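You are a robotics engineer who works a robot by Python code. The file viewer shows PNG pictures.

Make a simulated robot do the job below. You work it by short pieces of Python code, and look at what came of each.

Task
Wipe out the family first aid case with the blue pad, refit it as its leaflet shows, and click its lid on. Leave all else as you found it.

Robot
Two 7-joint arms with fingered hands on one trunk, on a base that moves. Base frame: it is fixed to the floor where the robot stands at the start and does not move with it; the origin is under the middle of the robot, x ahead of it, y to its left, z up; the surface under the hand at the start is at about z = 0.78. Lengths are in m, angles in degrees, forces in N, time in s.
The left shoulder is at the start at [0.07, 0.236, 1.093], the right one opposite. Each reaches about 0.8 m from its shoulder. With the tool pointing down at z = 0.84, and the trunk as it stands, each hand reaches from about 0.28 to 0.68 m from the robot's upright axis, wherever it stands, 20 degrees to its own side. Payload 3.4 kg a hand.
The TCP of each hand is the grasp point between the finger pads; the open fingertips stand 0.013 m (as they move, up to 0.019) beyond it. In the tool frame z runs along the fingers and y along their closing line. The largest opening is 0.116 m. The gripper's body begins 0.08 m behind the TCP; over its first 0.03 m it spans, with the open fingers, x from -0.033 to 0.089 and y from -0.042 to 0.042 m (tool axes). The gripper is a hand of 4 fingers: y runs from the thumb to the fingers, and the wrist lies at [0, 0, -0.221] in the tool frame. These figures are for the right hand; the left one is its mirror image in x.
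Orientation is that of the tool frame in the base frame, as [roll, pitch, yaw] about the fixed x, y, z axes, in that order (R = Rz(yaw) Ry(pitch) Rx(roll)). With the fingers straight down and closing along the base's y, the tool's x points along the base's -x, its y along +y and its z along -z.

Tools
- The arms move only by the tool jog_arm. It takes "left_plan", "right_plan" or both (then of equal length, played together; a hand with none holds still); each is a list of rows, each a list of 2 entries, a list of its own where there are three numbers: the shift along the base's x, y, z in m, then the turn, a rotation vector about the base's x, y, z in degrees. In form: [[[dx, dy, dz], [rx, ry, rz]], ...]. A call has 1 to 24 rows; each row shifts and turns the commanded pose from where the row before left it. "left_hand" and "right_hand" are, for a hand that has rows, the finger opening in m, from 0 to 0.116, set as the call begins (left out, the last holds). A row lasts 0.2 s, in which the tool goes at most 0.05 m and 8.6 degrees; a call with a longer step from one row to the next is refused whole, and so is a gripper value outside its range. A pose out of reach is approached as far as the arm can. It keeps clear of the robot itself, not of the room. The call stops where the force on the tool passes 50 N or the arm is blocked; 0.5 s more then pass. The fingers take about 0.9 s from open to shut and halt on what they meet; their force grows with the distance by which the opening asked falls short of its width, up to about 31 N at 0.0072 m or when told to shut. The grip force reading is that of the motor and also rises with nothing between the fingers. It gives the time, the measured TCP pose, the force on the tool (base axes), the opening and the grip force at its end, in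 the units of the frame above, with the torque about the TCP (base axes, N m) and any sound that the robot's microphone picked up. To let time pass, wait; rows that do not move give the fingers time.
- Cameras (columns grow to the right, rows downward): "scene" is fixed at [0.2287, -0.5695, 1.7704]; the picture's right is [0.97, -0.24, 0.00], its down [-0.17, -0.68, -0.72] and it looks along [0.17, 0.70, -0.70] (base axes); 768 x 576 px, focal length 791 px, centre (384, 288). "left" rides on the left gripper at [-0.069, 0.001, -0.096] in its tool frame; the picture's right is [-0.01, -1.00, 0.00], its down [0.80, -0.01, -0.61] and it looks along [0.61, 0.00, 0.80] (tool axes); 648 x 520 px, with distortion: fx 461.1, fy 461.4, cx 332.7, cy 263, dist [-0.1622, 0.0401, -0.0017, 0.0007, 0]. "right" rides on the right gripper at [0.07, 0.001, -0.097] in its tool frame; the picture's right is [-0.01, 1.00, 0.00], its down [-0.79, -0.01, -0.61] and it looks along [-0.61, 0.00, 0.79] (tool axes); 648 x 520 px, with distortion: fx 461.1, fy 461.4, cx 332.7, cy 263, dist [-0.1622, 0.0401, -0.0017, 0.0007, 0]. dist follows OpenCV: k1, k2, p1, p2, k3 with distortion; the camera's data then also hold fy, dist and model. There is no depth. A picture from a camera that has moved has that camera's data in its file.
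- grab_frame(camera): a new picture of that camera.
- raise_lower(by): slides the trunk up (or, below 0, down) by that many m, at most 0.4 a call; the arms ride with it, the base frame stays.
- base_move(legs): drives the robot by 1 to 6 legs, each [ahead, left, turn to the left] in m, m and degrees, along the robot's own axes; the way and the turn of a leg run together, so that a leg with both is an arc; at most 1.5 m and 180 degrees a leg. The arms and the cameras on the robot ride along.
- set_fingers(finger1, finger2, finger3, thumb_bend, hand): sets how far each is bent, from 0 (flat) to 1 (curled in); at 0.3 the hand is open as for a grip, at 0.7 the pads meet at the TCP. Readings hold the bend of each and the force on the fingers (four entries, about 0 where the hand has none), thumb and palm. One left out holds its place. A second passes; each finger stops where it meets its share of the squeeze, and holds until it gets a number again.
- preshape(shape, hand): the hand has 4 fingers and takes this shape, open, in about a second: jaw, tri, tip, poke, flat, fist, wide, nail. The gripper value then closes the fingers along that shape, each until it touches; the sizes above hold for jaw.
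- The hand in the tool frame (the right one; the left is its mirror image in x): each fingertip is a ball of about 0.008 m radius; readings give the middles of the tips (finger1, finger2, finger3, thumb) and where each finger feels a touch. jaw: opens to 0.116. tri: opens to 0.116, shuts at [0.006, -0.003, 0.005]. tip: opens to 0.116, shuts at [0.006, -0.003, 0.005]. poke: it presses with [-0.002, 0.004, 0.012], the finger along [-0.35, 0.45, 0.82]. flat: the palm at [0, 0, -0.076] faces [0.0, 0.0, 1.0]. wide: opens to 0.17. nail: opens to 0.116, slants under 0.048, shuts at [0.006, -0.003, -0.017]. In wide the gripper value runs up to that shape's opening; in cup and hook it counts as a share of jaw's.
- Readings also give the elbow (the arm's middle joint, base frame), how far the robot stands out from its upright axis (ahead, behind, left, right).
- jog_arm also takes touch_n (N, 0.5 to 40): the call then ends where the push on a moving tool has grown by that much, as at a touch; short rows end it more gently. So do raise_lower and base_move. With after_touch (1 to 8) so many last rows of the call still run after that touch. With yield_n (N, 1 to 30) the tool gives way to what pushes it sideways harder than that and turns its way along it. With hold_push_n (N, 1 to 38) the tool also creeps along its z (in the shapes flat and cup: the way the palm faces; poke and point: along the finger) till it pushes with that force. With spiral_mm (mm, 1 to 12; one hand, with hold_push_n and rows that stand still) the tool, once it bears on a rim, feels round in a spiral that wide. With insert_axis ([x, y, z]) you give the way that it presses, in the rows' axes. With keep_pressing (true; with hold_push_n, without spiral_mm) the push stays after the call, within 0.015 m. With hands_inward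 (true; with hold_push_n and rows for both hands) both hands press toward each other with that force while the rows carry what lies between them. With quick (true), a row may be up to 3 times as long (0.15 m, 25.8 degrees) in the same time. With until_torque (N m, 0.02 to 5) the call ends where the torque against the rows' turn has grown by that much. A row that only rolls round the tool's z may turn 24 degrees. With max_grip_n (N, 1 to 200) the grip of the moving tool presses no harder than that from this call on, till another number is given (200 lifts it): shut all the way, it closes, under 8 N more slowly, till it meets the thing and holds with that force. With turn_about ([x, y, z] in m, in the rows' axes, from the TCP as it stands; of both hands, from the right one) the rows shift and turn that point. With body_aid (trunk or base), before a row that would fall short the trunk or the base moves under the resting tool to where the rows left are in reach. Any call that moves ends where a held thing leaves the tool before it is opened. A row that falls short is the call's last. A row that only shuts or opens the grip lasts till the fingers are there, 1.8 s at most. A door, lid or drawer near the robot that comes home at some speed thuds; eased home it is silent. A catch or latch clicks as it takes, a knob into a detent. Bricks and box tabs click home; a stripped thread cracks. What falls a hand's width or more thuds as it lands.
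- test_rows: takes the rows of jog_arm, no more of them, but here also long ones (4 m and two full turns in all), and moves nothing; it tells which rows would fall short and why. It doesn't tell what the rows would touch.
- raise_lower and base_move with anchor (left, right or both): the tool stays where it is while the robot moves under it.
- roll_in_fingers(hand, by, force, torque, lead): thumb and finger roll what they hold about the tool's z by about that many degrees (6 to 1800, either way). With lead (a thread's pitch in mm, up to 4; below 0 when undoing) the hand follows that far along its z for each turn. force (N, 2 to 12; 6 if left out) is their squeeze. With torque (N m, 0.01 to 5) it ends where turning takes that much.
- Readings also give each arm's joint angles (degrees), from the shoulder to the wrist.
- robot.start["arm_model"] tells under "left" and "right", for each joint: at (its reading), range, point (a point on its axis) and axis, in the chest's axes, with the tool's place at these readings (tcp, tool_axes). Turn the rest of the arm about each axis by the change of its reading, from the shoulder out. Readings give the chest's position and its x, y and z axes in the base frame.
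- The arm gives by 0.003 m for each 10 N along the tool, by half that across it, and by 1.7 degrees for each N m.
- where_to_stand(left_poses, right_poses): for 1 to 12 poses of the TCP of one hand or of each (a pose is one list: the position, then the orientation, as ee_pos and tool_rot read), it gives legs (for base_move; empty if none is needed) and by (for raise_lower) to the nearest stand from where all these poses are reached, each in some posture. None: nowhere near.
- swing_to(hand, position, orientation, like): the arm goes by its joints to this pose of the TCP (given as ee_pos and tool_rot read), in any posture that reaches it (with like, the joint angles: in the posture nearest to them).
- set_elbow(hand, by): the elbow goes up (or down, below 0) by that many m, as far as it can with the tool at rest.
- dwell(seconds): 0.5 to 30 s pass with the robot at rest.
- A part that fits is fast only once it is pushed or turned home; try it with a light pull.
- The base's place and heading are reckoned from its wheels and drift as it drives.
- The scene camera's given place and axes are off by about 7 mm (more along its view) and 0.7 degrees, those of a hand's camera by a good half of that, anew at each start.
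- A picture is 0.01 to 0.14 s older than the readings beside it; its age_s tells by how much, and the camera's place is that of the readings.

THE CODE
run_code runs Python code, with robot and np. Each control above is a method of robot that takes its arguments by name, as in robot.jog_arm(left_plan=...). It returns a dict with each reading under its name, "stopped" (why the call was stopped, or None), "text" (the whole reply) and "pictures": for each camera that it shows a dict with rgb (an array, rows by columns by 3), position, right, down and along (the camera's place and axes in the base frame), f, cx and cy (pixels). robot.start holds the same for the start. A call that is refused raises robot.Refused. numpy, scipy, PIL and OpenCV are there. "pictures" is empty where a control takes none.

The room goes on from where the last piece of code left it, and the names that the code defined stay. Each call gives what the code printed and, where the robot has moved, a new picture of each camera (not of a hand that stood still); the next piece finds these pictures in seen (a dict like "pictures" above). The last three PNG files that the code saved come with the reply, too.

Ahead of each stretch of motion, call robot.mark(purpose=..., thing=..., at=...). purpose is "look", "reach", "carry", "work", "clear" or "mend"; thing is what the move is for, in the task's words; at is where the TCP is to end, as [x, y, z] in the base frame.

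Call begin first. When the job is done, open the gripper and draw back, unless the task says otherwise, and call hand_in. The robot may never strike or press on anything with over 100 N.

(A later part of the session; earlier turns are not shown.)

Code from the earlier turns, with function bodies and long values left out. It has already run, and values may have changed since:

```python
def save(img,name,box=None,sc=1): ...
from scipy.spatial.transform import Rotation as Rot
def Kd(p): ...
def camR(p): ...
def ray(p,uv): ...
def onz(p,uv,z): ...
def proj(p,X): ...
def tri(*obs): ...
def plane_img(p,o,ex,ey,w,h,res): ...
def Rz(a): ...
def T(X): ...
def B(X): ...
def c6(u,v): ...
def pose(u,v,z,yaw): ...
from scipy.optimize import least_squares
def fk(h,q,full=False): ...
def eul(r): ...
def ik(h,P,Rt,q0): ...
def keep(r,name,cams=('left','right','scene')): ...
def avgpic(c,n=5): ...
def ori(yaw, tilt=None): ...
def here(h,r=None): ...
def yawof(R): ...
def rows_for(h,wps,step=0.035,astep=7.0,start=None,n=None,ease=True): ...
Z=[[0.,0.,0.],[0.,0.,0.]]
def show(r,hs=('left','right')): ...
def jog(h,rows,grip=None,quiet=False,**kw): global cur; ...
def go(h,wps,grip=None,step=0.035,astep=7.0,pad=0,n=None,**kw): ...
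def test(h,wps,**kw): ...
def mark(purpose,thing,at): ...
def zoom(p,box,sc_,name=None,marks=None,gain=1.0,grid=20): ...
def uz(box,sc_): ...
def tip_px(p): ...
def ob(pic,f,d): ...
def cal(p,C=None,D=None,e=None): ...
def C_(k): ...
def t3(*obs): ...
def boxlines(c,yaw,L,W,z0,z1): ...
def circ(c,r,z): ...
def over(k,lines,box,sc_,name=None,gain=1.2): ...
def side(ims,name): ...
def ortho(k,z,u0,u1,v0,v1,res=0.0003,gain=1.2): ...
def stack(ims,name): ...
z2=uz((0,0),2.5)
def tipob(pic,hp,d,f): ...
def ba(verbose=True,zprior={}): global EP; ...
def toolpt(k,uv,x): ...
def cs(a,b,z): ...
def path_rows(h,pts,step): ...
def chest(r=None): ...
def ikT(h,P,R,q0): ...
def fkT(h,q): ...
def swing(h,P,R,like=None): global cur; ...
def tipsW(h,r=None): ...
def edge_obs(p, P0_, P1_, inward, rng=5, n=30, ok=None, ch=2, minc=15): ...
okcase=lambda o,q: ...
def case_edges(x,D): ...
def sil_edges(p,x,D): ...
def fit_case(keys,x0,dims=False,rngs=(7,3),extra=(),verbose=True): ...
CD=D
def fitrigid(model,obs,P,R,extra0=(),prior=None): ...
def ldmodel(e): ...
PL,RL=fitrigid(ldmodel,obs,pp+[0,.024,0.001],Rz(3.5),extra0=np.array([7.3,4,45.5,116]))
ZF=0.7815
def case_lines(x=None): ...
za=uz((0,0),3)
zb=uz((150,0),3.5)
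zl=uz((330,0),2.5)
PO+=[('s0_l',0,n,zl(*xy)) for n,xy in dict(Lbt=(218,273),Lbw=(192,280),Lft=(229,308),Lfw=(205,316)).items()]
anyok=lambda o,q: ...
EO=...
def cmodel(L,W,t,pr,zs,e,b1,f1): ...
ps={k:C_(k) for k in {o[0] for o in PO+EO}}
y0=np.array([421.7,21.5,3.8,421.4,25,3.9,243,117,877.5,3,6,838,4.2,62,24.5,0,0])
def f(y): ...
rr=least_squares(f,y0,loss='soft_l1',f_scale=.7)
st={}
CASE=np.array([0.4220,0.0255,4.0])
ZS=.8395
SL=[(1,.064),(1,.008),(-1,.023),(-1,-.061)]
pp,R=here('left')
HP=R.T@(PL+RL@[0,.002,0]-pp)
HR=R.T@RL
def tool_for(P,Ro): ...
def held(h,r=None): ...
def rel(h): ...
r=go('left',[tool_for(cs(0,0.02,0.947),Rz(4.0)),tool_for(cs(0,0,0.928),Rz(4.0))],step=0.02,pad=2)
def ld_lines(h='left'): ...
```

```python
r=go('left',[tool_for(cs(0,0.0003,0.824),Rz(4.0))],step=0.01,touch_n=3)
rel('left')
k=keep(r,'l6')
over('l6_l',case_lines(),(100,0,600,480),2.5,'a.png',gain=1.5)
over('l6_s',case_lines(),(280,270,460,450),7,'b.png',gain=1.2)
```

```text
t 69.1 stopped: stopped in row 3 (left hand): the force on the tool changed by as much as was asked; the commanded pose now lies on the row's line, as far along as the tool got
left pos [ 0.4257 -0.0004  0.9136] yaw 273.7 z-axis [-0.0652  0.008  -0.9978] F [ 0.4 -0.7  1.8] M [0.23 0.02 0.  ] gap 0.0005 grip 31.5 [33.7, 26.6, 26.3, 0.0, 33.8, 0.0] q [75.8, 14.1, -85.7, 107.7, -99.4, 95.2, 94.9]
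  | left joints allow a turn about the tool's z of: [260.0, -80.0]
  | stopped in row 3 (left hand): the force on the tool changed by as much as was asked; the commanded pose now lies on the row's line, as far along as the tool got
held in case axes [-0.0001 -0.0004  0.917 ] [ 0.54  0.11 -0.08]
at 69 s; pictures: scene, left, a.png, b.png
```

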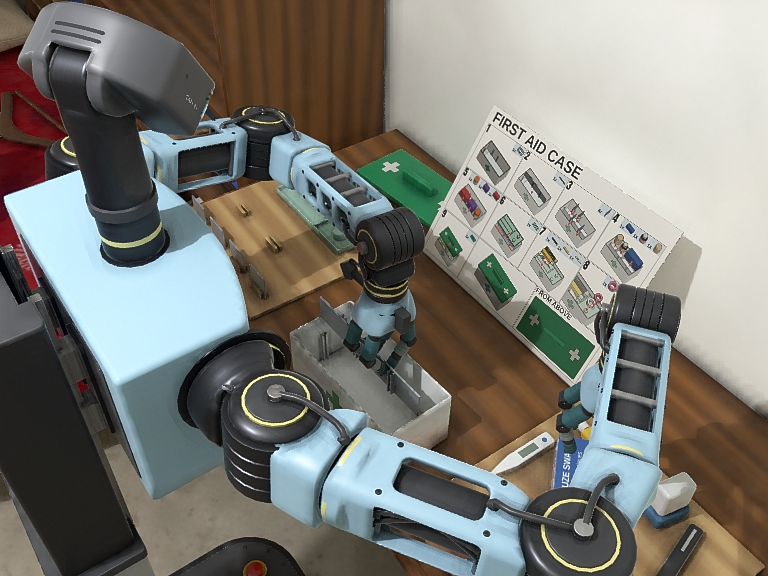

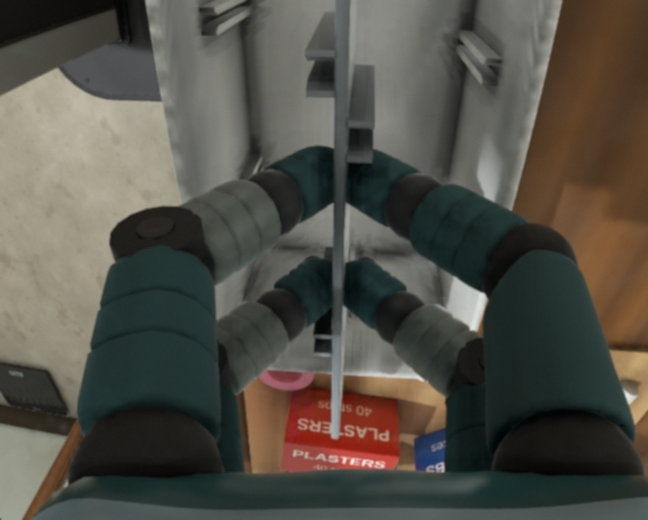

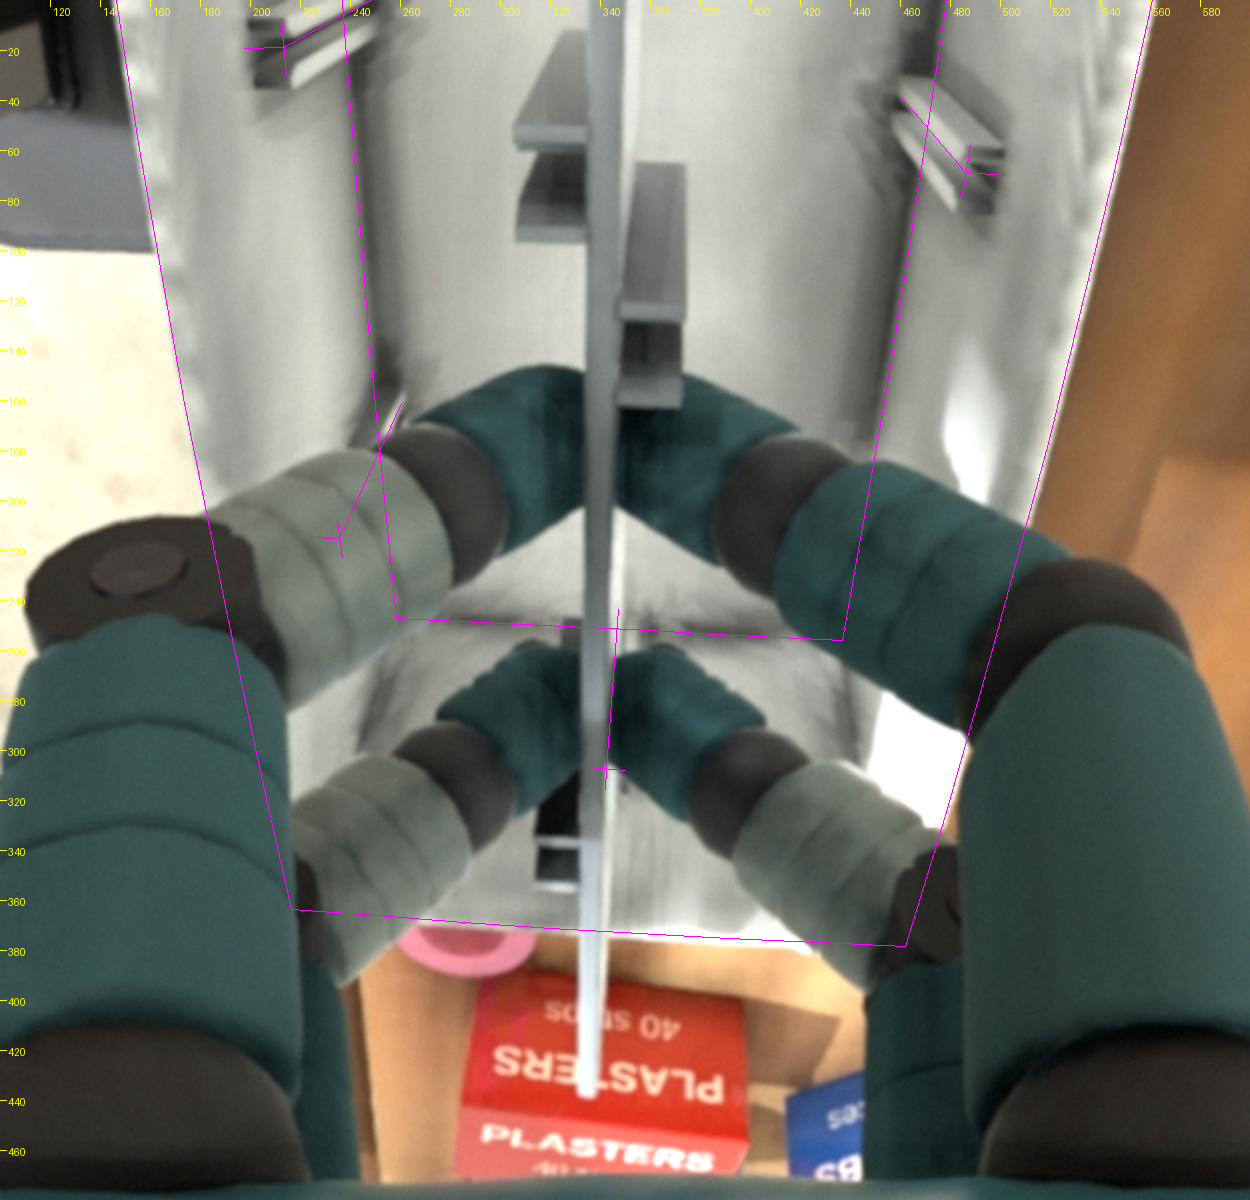

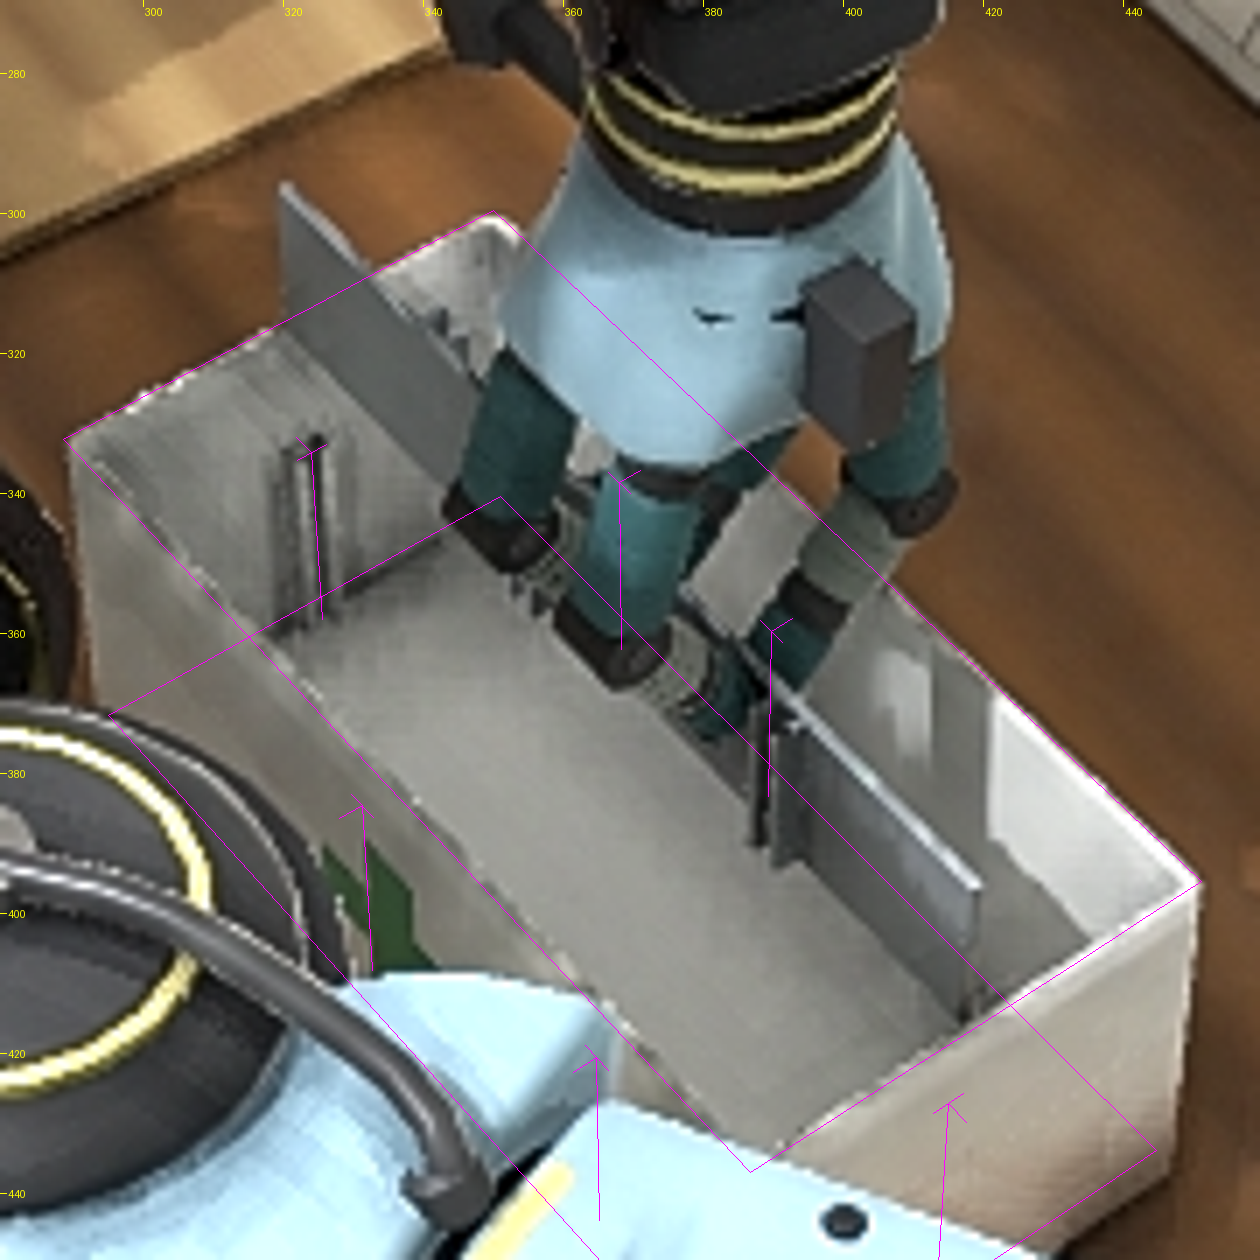

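```python
mark('mend','long divider',tool_for(cs(0,-0.0025,0.905),Rz(4.0))[0])
d=Rz(4.0)@np.array([0,-.0026,0.0015])
r=jog('left',[[list(map(float,B(d))),[0,0,0]]],quiet=True)
r=jog('left',[[[0,0,-.008],[0,0,0]]]*3,touch_n=2.5)
rel('left')
k=keep(r,'l7')
over('l7_l',case_lines()+ld_lines(),(100,0,600,480),2.5,'a.png',gain=1.5)
over('l7_s',case_lines()+ld_lines(),(280,270,460,450),7,'b.png',gain=1.2)
```

```text
t 71.3 stopped: None
left pos [ 0.4262 -0.0019  0.8896] yaw 273.7 z-axis [-0.0609 -0.0039 -0.9981] F [-0.3  0.2 -0.3] M [-0.01  0.04  0.01] gap 0.0005 grip 31.0 [32.3, 27.5, 27.0, 0.0, 32.8, 0.0] q [73.7, 14.1, -87.9, 106.8, -102.2, 92.5, 94.2]
  | left joints allow a turn about the tool's z of: [260.0, -80.0]
held in case axes [ 0.0003 -0.0018  0.8926] [-0.16 -0.09 -0.08]
at 71 s; pictures: scene, left, a.png, b.png
```

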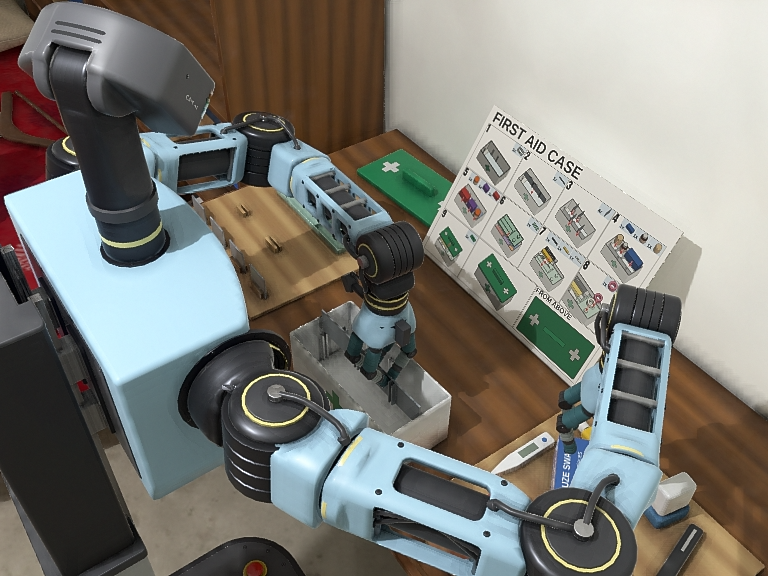

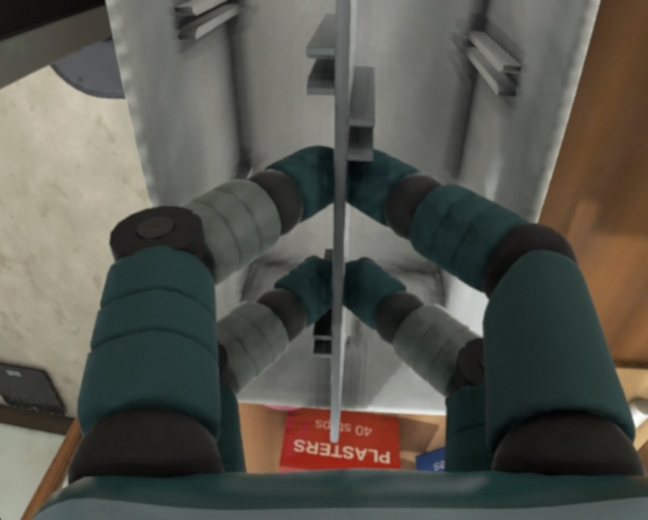

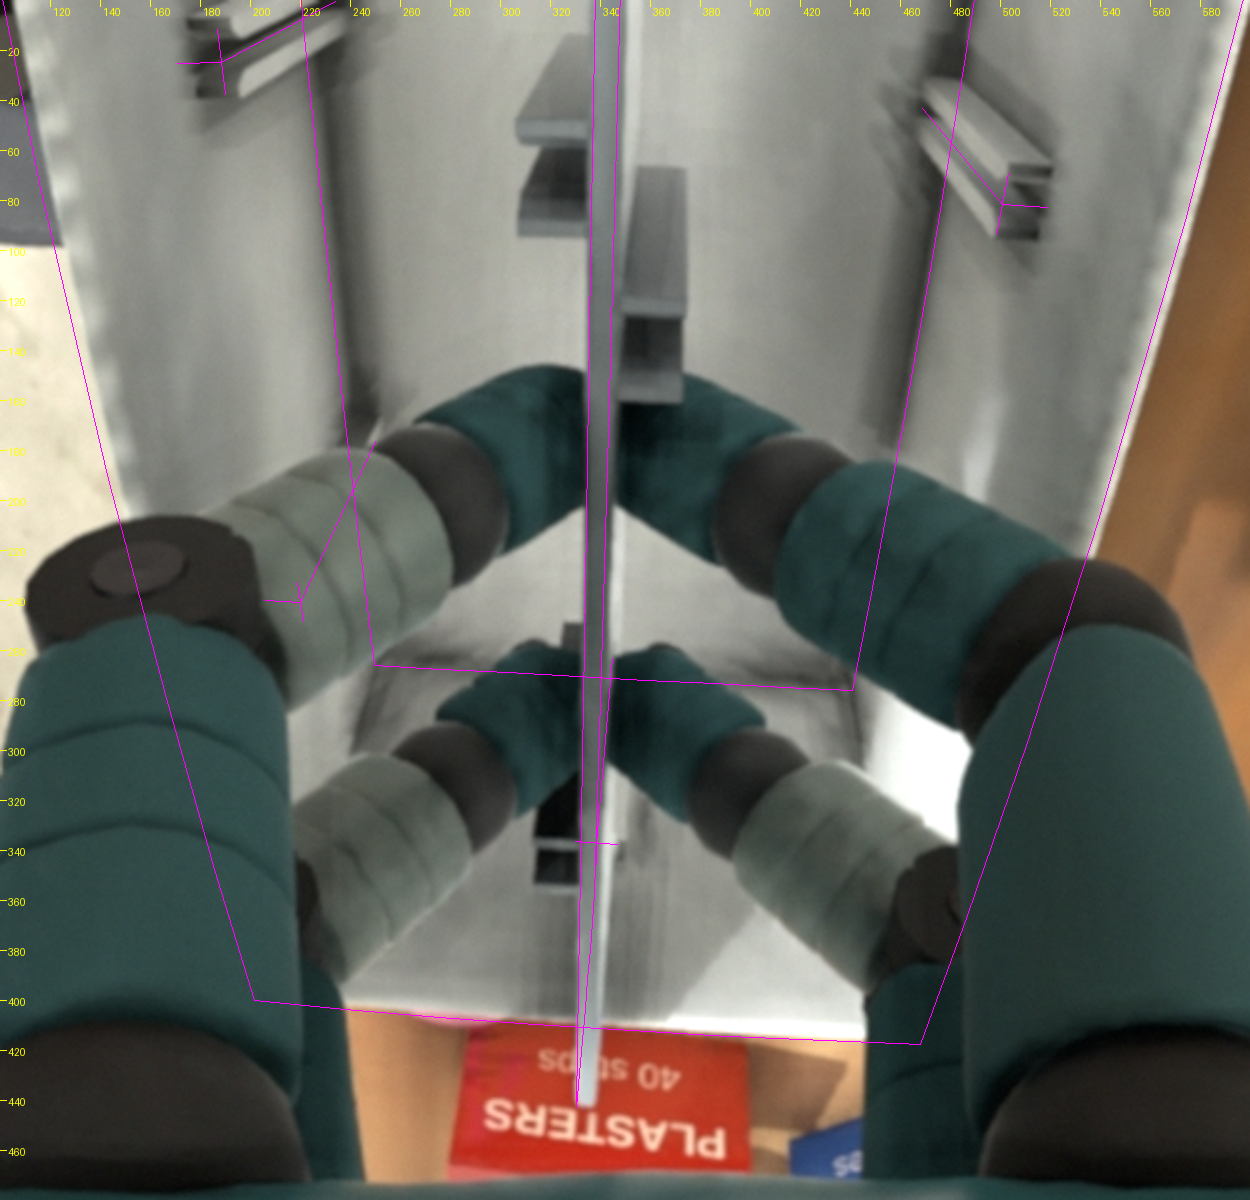

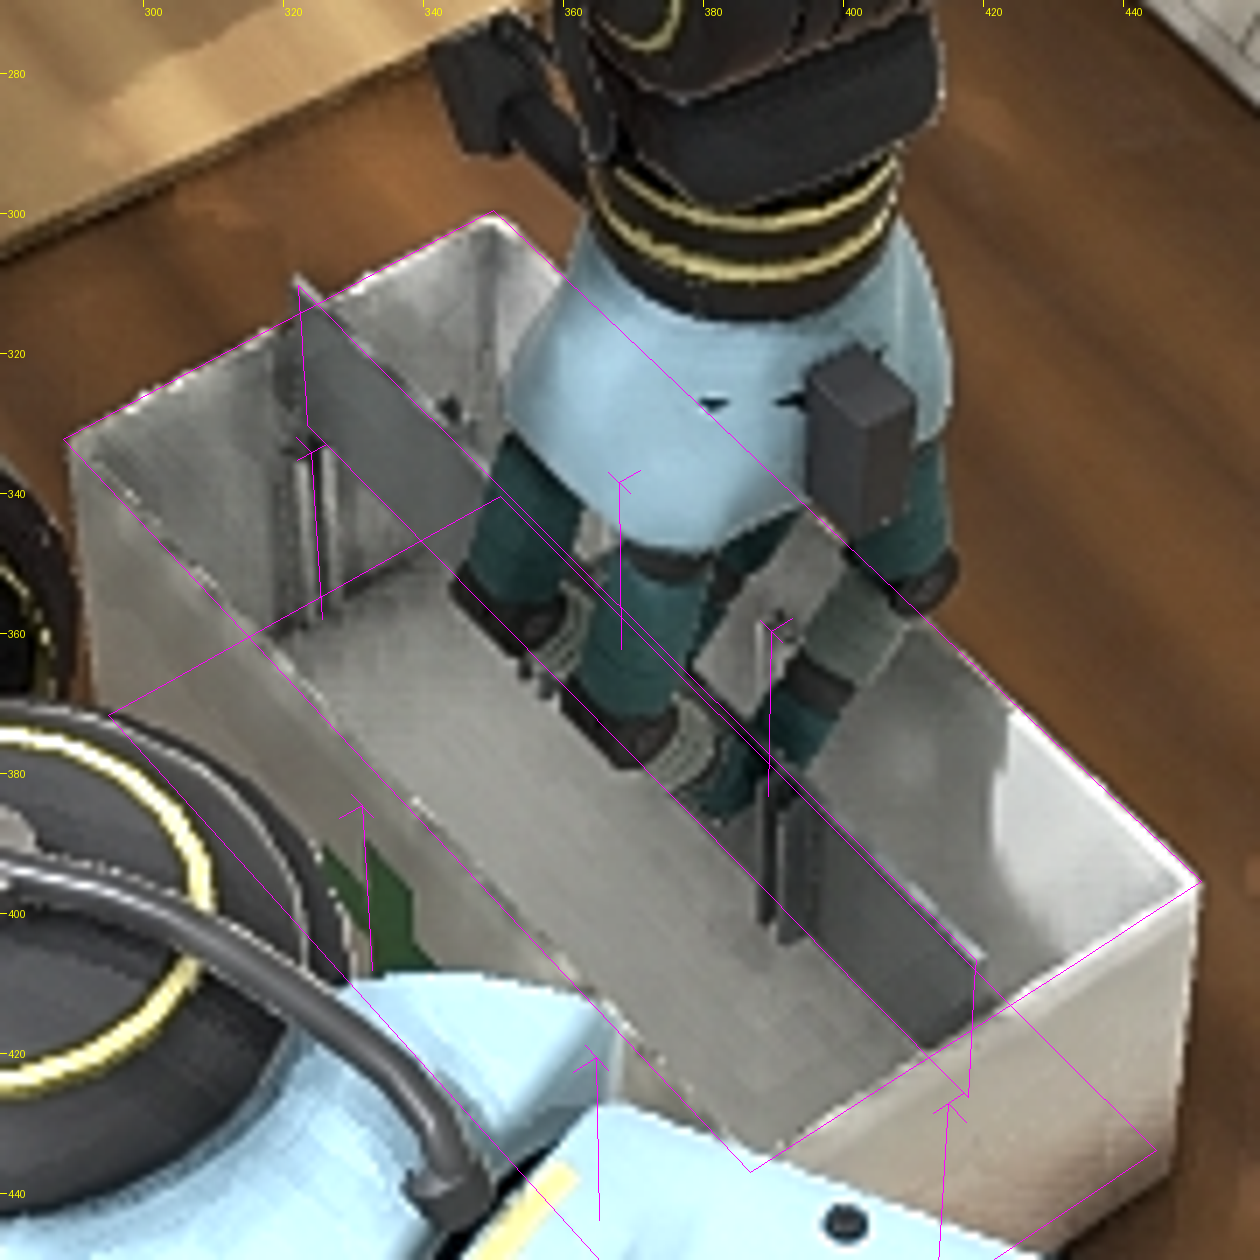

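```python
mark('carry','long divider',tool_for(cs(0,-0.002,0.827),Rz(4.0))[0])
r=jog('left',[[[0,0,-.004],[0,0,-.45]]]+[[[0,0,-.011],[0,0,0]]]*6,touch_n=4)
rel('left')
k=keep(r,'l8')
over('l8_s',case_lines()+ld_lines(),(280,270,460,450),7,'b.png',gain=1.2)
```

```text
t 75.1 stopped: stopped in row 7 (left hand): the force on the tool changed by as much as was asked; the commanded pose now lies on the row's line, as far along as the tool got
left pos [ 0.4274 -0.0015  0.8213] yaw 273.4 z-axis [-0.0629 -0.0002 -0.998 ] F [-1.1  1.7 -1.8] M [-0.04  0.01 -0.07] gap 0.0005 grip 30.9 [32.4, 28.0, 26.4, 0.1, 33.4, 0.0] q [68.2, 13.5, -94.0, 101.9, -109.2, 85.7, 91.7]
  | left joints allow a turn about the tool's z of: [260.0, -100.0]
  | stopped in row 7 (left hand): the force on the tool changed by as much as was asked; the commanded pose now lies on the row's line, as far along as the tool got
held in case axes [ 0.0016 -0.0015  0.8244] [ 0.04  0.01 -0.38]
at 75 s; pictures: scene, left, b.png
```

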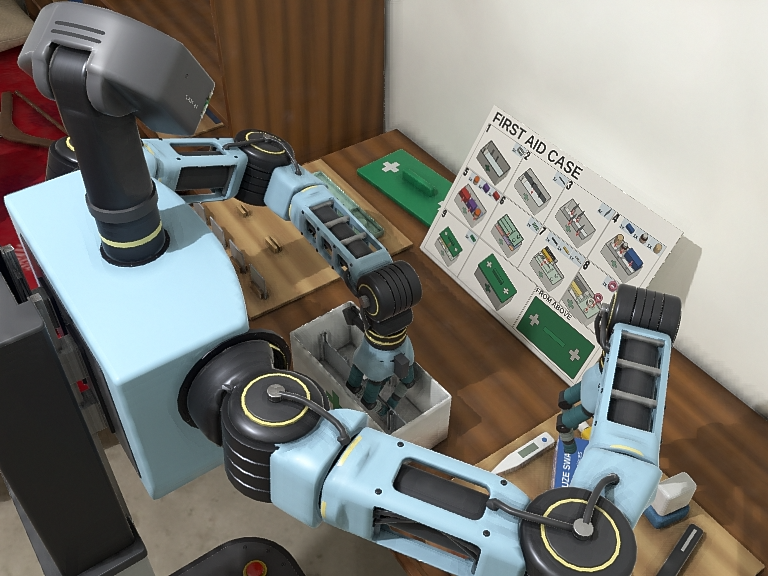

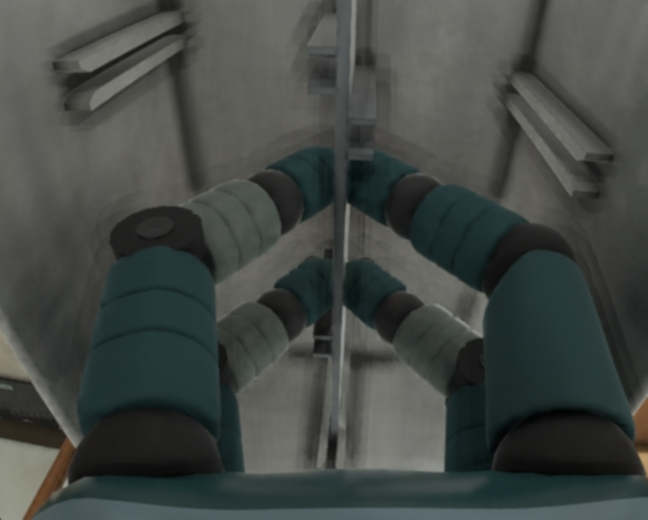

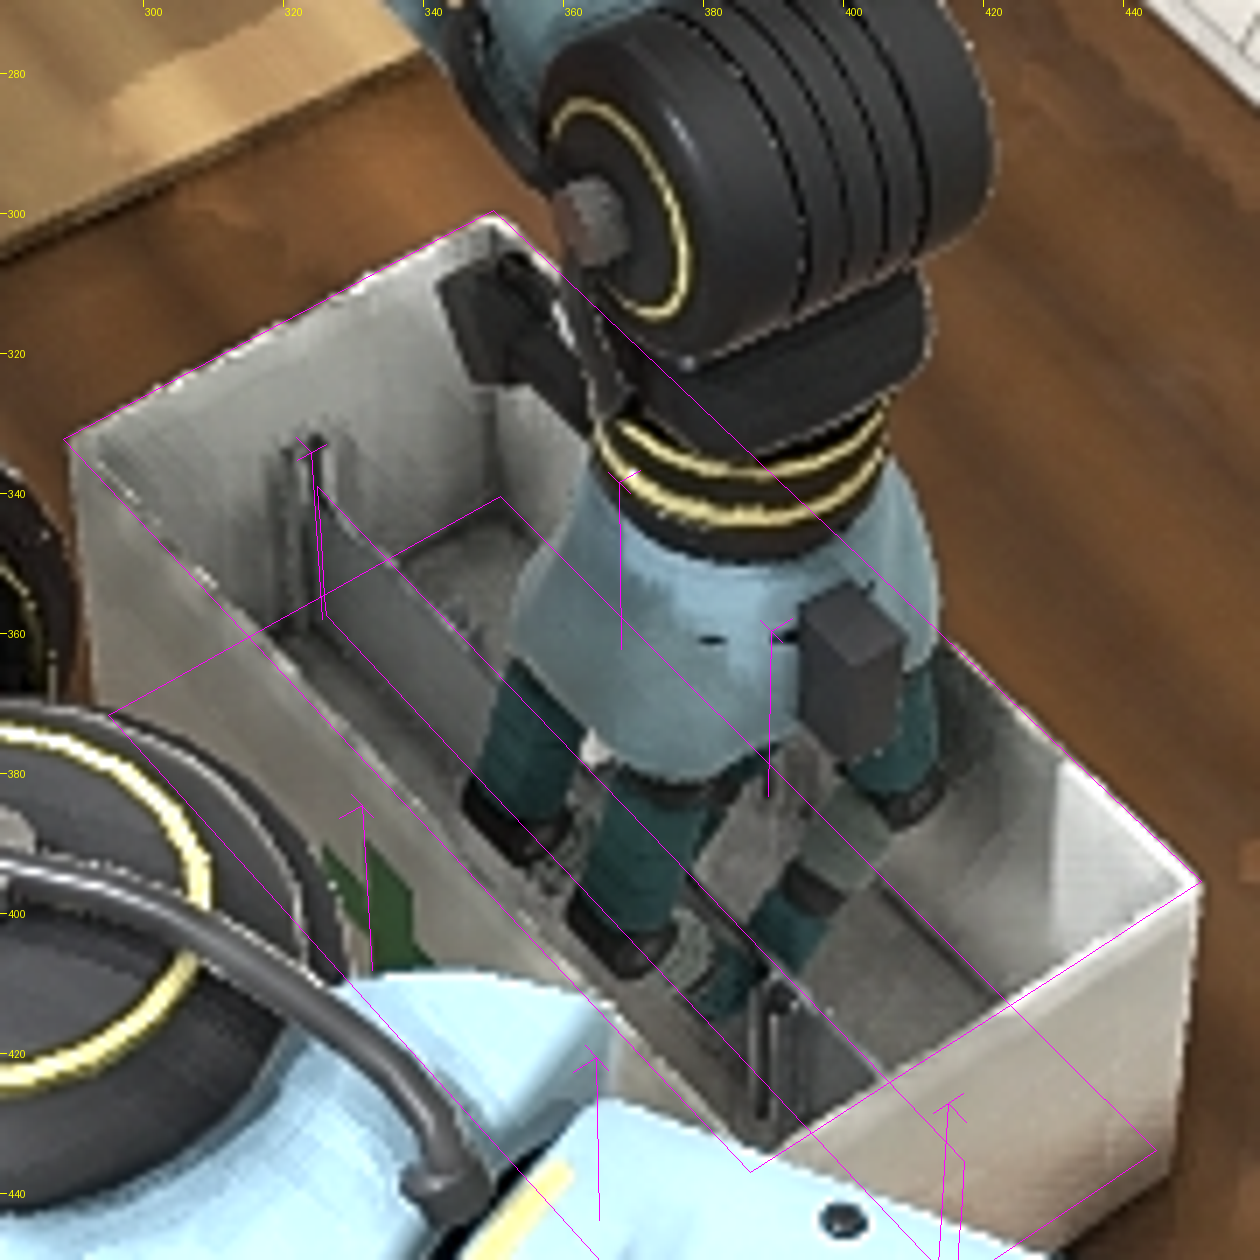

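```python
def row(d=(0,0,0),w=(0,0,0)): return [list(map(float,B(d))),list(map(float,B(w)))]
mark('clear','long divider',(0.42,0.0,0.91))
r=jog('left',[row((-.0012,0,0),(0,-1.5,0)),Z,Z],grip=0.009)
print(r['left_fingertips'])
r=jog('left',[row((-.0005,0,.01),(0,-1,0)),row((-.001,0,.018),(0,-1,0)),row((-.001,0,.025)),row((0,0,.025)),row((0,0.01,.02)),row((0,0.03,.015)),row((0,0.04,.005)),row((0,0.02,.0))])
k=keep(r,'l9')
over('l9_l',case_lines(),(100,0,600,480),2.5,'a.png',gain=1.3)
over('l9_s',case_lines(),(280,270,460,450),7,'b.png',gain=1.2)
```

```text
t 76.3 stopped: None
left pos [ 0.4263 -0.0032  0.8221] yaw 273.6 z-axis [-0.0404  0.0027 -0.9992] F [0.2 0.2 1. ] M [-0.04  0.   -0.03] gap 0.0082 grip 0.1 [0.1, 0.1, 0.1, 0.1, 0.0, 0.0] q [68.4, 13.3, -94.6, 102.8, -110.5, 85.8, 93.0]
  | left joints allow a turn about the tool's z of: [260.0, -100.0]
[[-0.0201, 0.0109, 0.0037], [0.0187, 0.0107, 0.004], [0.0186, -0.0103, 0.004], [-0.0195, -0.0104, 0.0038]]
t 79.3 stopped: None
left pos [0.4225 0.097  0.9408] yaw 273.7 z-axis [-0.0017 -0.0001 -1.    ] F [-0.8 -0.  -0.1] M [-0.04 -0.02  0.02] gap 0.0096 grip 0.1 [0.1, 0.0, 0.0, 0.0, 0.0, 0.0] q [77.4, 35.4, -80.5, 126.5, -97.3, 97.6, 91.7]
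  | left joints allow a turn about the tool's z of: [260.0, -80.0]
at 79 s; pictures: scene, left, a.png, b.png
```

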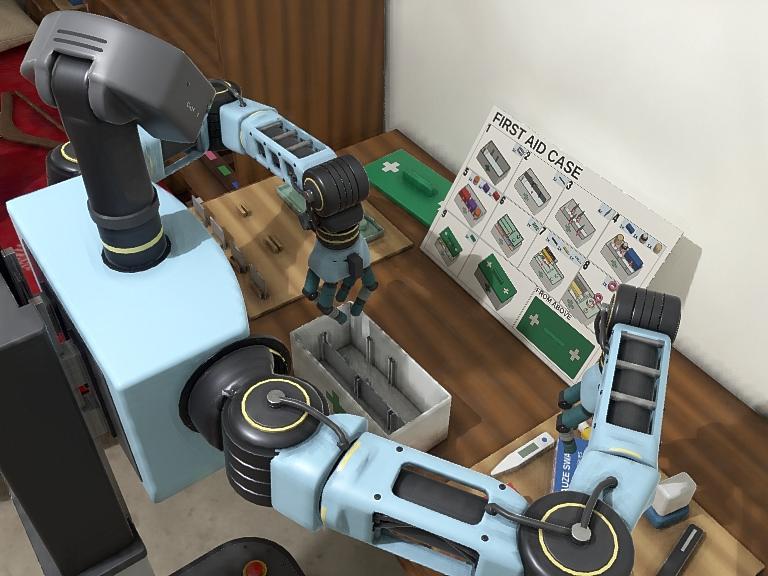

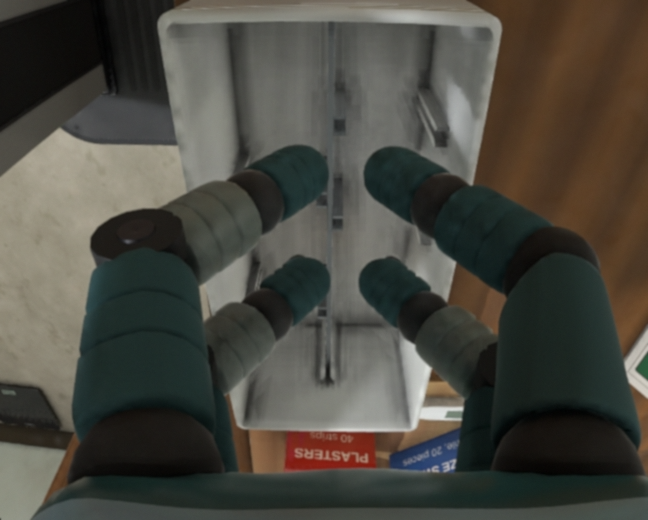

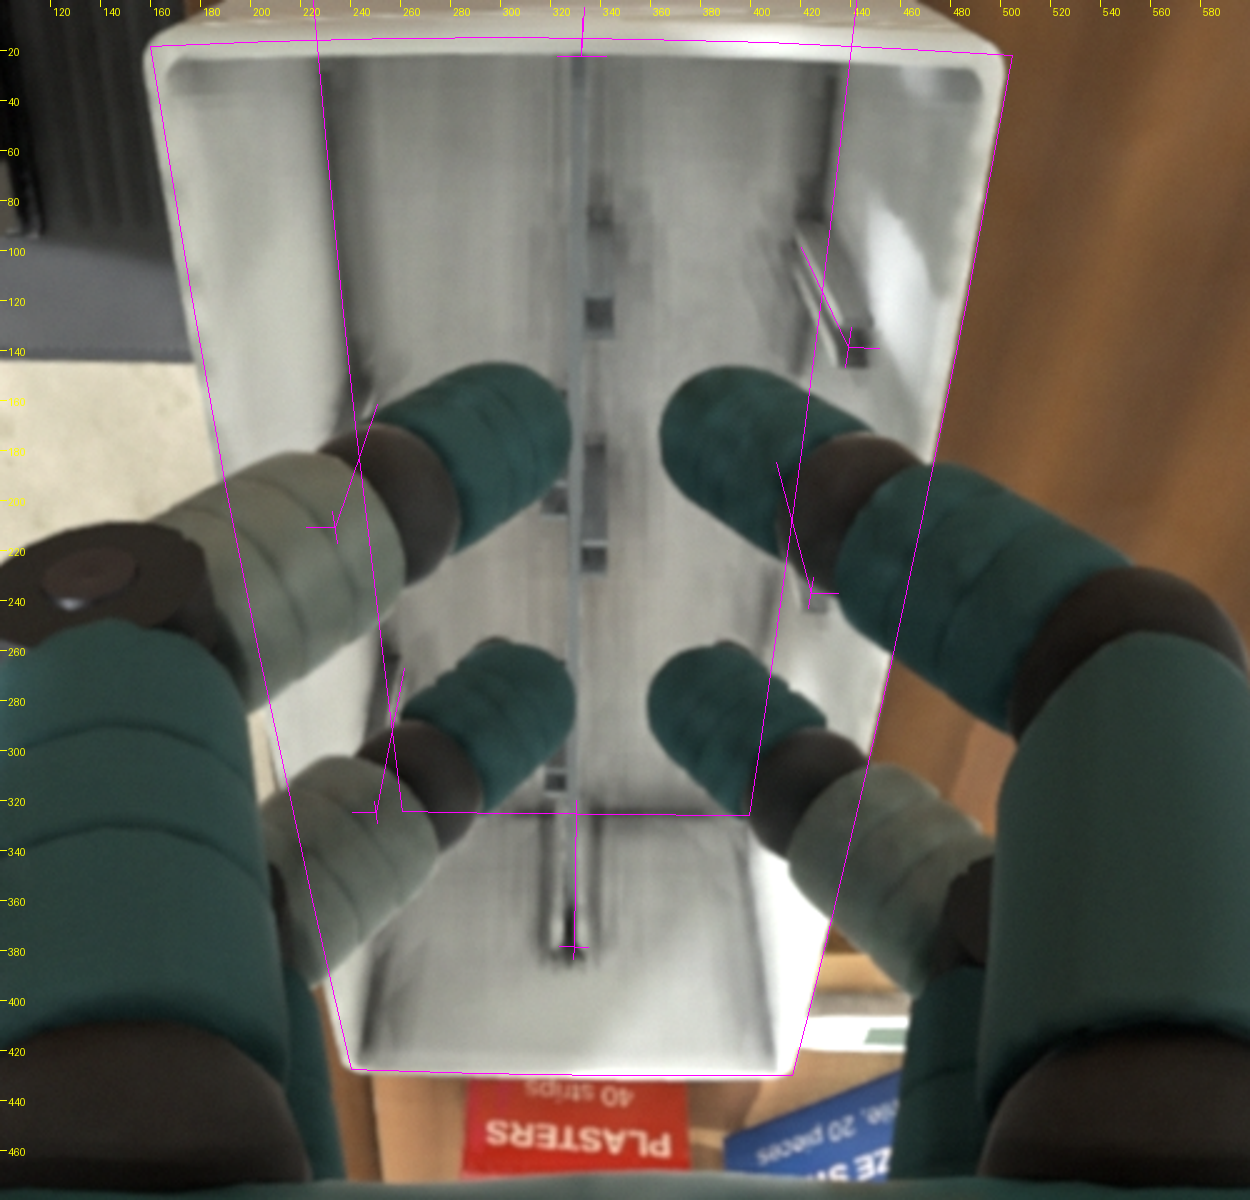

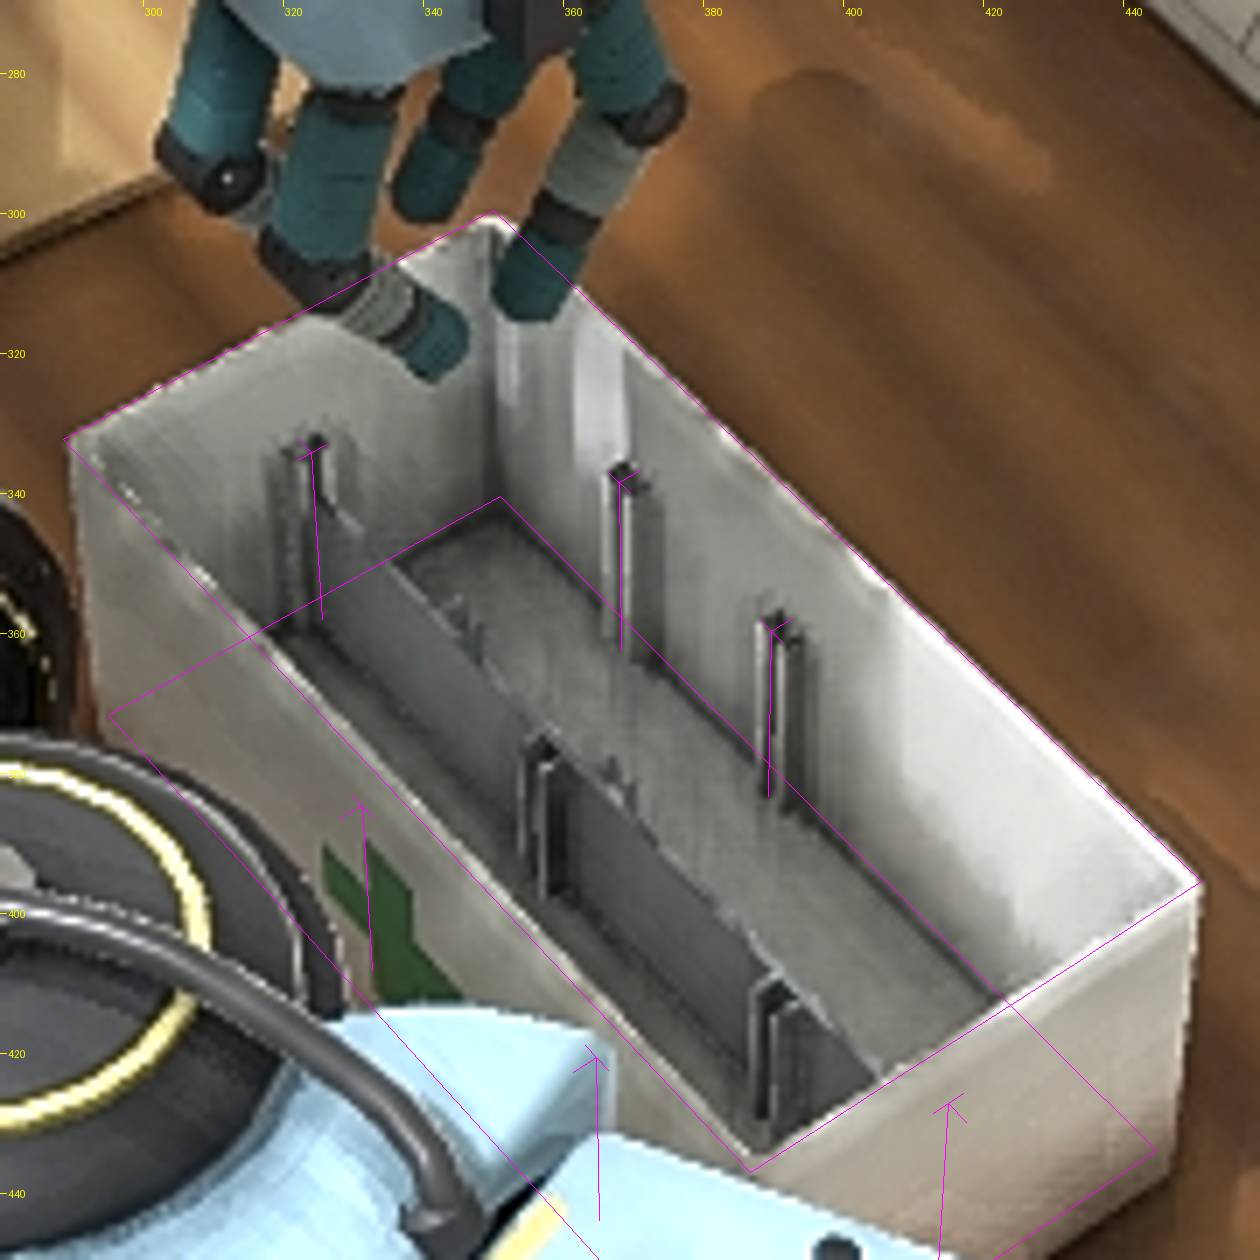

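```python
def inc(X): return (np.array(X)-np.r_[CASE[:2],0])@Rz(CASE[2])
zc=uz((100,0),2.5); Lc=C_('l9_l')
for n,xy,z in [('B1 ld',(598,313),.827),('B2 ld',(594,556),.827),('F1 ld',(556,500),.827),('F2 ld',(555,782),.827),('B1 wall',(854,348),ZS),('B2 wall',(816,598),ZS),('ld top a',(578,100),.827),('ld top b',(571,880),.827),('left rim inner',(580,53),.8765),('right rim outer',(570,1079),.8765),('back outer',(981,200),.8765),('front outer',(164,200),.8765)]:
    print(n,inc(onz(Lc,zc(*xy),z)))
SD={1:(0.3930,0.5795),2:(0.3940,0.4997),3:(0.3953,0.420),4:(0.3963,0.3403)}
def sd_grip(c,side,yaw=0.8,ztop=.8295):
    # side=+1: back row (wall on the camera side); tool tilted 10 deg and 2.5 mm off toward the case's middle
    R=Rz(yaw)@ori(270,(10*side,0,0))
    ball=np.r_[c,0]+Rz(yaw)@np.array([0,-.0025*side,0])+[0,0,ztop-.0085]
    return ball-R@np.array([0,0,.009]),R
P,R=sd_grip(SD[1],1); print(P,R[:,2])
w=[((0.42,0.22,0.95),272),((0.405,0.42,0.935),ori(271,(6,0,0))),((0.394,0.55,0.895),R),(P+[0,0,.03],R)]
test('left',w+[(P,R)],step=.045)
mark('reach','short divider',P)
r=go('left',w,grip=0.02,step=0.04,pad=1)
k=keep(r,'d1')
def sd_lines(c,yaw=0.8,z0=.784): return boxlines(np.r_[c,0],yaw,.003,.052,z0,z0+.0455)
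def tipmarks(h): return [np.array([q,q+[0,0,-.001]]) for q in tipsW(h)]
over('d1_l',sd_lines(SD[1])+sd_lines(SD[2])+tipmarks('left'),(200,0,500,400),3.5,'a.png',gain=1.3)
```

```text
B1 ld [0.0035 0.0648 0.827 ]
B2 ld [0.0036 0.0085 0.827 ]
F1 ld [-0.0047  0.0227  0.827 ]
F2 ld [-0.0054 -0.0614  0.827 ]
B1 wall [0.0514 0.0639 0.8395]
B2 wall [0.0515 0.0067 0.8395]
ld top a [-0.0007  0.1047  0.827 ]
ld top b [-0.0011 -0.0999  0.827 ]
left rim inner [-0.      0.121   0.8765]
right rim outer [-0.0006 -0.1232  0.8765]
back outer [0.0576 0.1029 0.8765]
front outer [-0.06    0.1017  0.8765]
[0.3931 0.5754 0.8299] [-0.0024  0.1736 -0.9848]
13 every row is in reach
left fingertips at the last pose, as now bent (base frame): [[0.142, 0.691, 0.828], [0.157, 0.657, 0.822], [0.18, 0.666, 0.822], [0.165, 0.7, 0.828]]
t 83.4 stopped: None
left pos [0.3935 0.5749 0.8587] yaw 270.5 z-axis [-0.0067  0.1719 -0.9851] F [-0.3 -0.7  0.3] M [ 0.01 -0.06 -0.02] gap 0.0209 grip 0.1 [0.1, 0.0, 0.0, 0.0, 0.1, 0.0] q [65.6, 103.7, -87.4, 109.2, -102.2, 69.5, 8.7]
  | left joints allow a turn about the tool's z of: [180.0, -160.0]
at 83 s; pictures: scene, left, a.png
```

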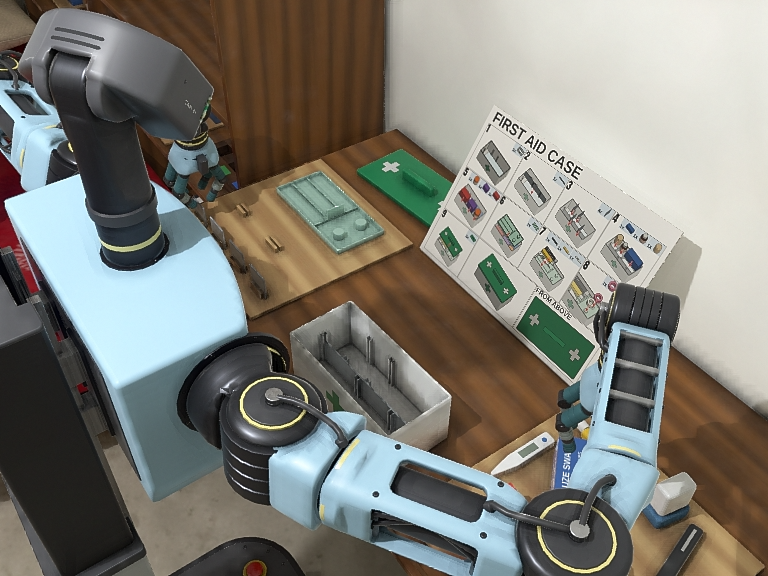

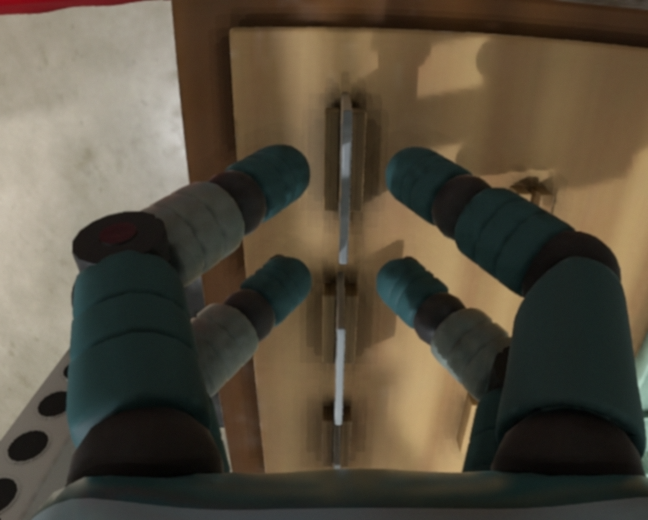

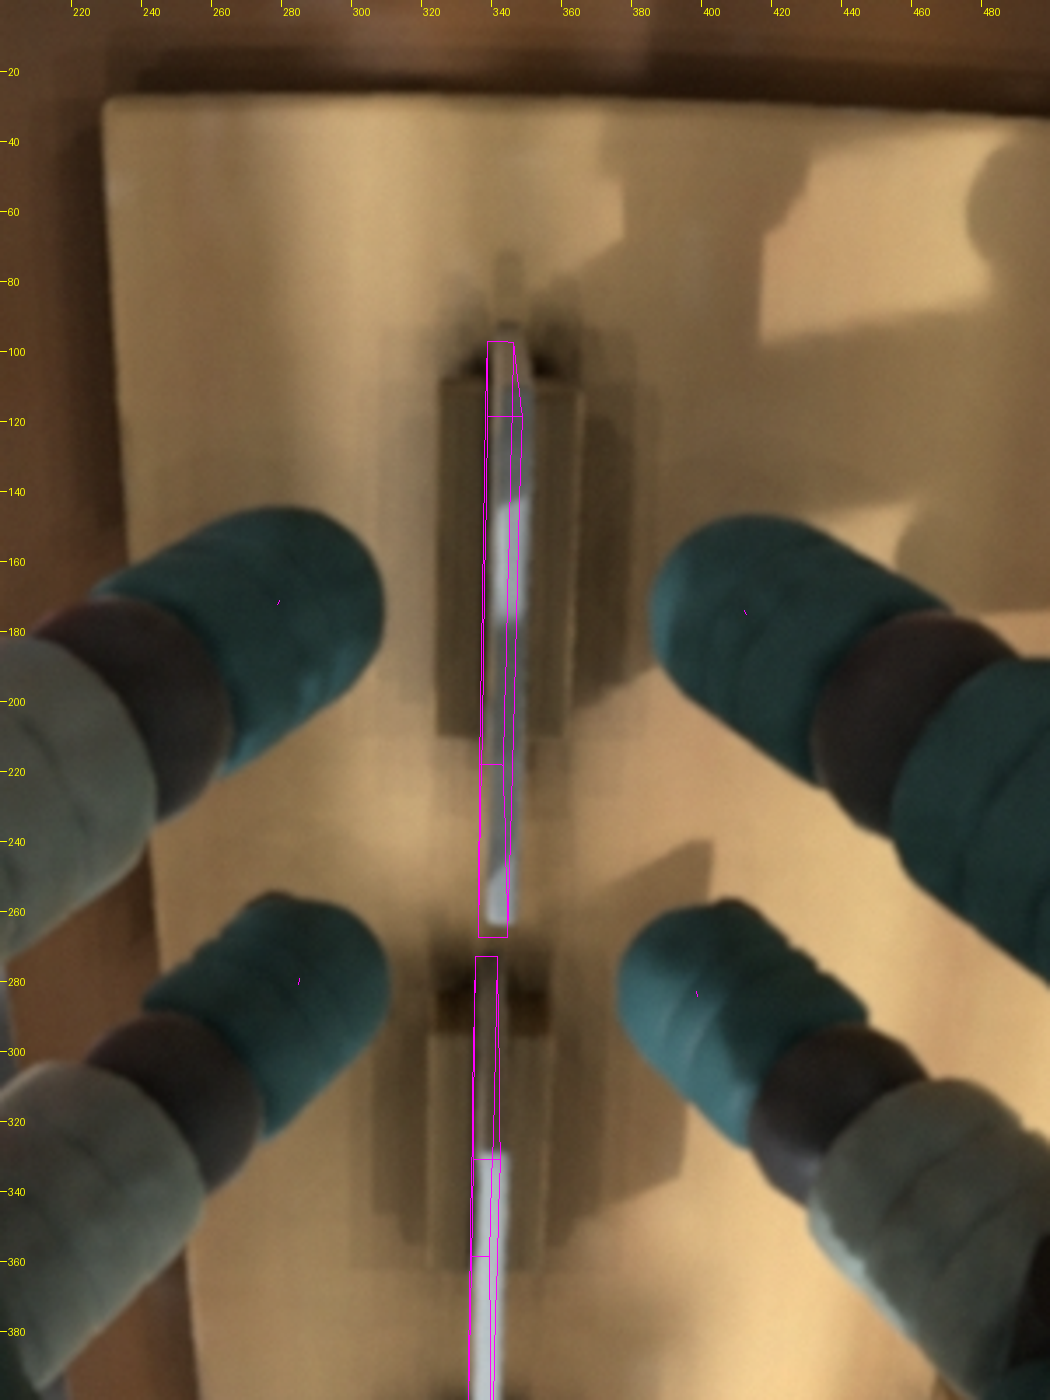

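```python
SD[1]=(0.3937,0.581); SD[2]=(0.3945,0.5005)
P,R=sd_grip(np.array(SD[1])+[.0012,0],1)
r=go('left',[(P,R)],step=0.012)
r=jog('left',[Z],grip=0.0); print(r['left_fingertips'])
k=keep(r,'d2')
over('d2_l',sd_lines(SD[1])+sd_lines(SD[2])+tipmarks('left'),(200,0,500,400),3.5,'a.png',gain=1.5)
```

```text
t 84.5 stopped: None
left pos [0.3951 0.5772 0.8302] yaw 270.8 z-axis [ 0.0028  0.1737 -0.9848] F [-0.2  0.3  0.3] M [ 0.01 -0.03  0.01] gap 0.0209 grip 0.0 [0.0, 0.1, 0.0, 0.1, 0.0, 0.0] q [63.2, 101.4, -90.0, 106.7, -103.8, 64.2, 9.9]
  | left joints allow a turn about the tool's z of: [180.0, -160.0]
t 86.1 stopped: None
left pos [0.3949 0.5771 0.83  ] yaw 270.6 z-axis [ 0.0052  0.1737 -0.9848] F [-0.3 -0.1 -0.6] M [0.   0.03 0.02] gap 0.0007 grip 31.0 [28.2, 26.8, 26.5, 0.0, 28.3, 0.1] q [63.2, 101.4, -90.0, 106.7, -103.9, 64.2, 10.0]
  | left joints allow a turn about the tool's z of: [180.0, -160.0]
[[-0.0188, 0.0084, 0.0046], [0.019, 0.0071, 0.0029], [0.0192, -0.0049, 0.0028], [-0.0197, -0.0037, 0.004]]
at 86 s; pictures: scene, left, a.png
```

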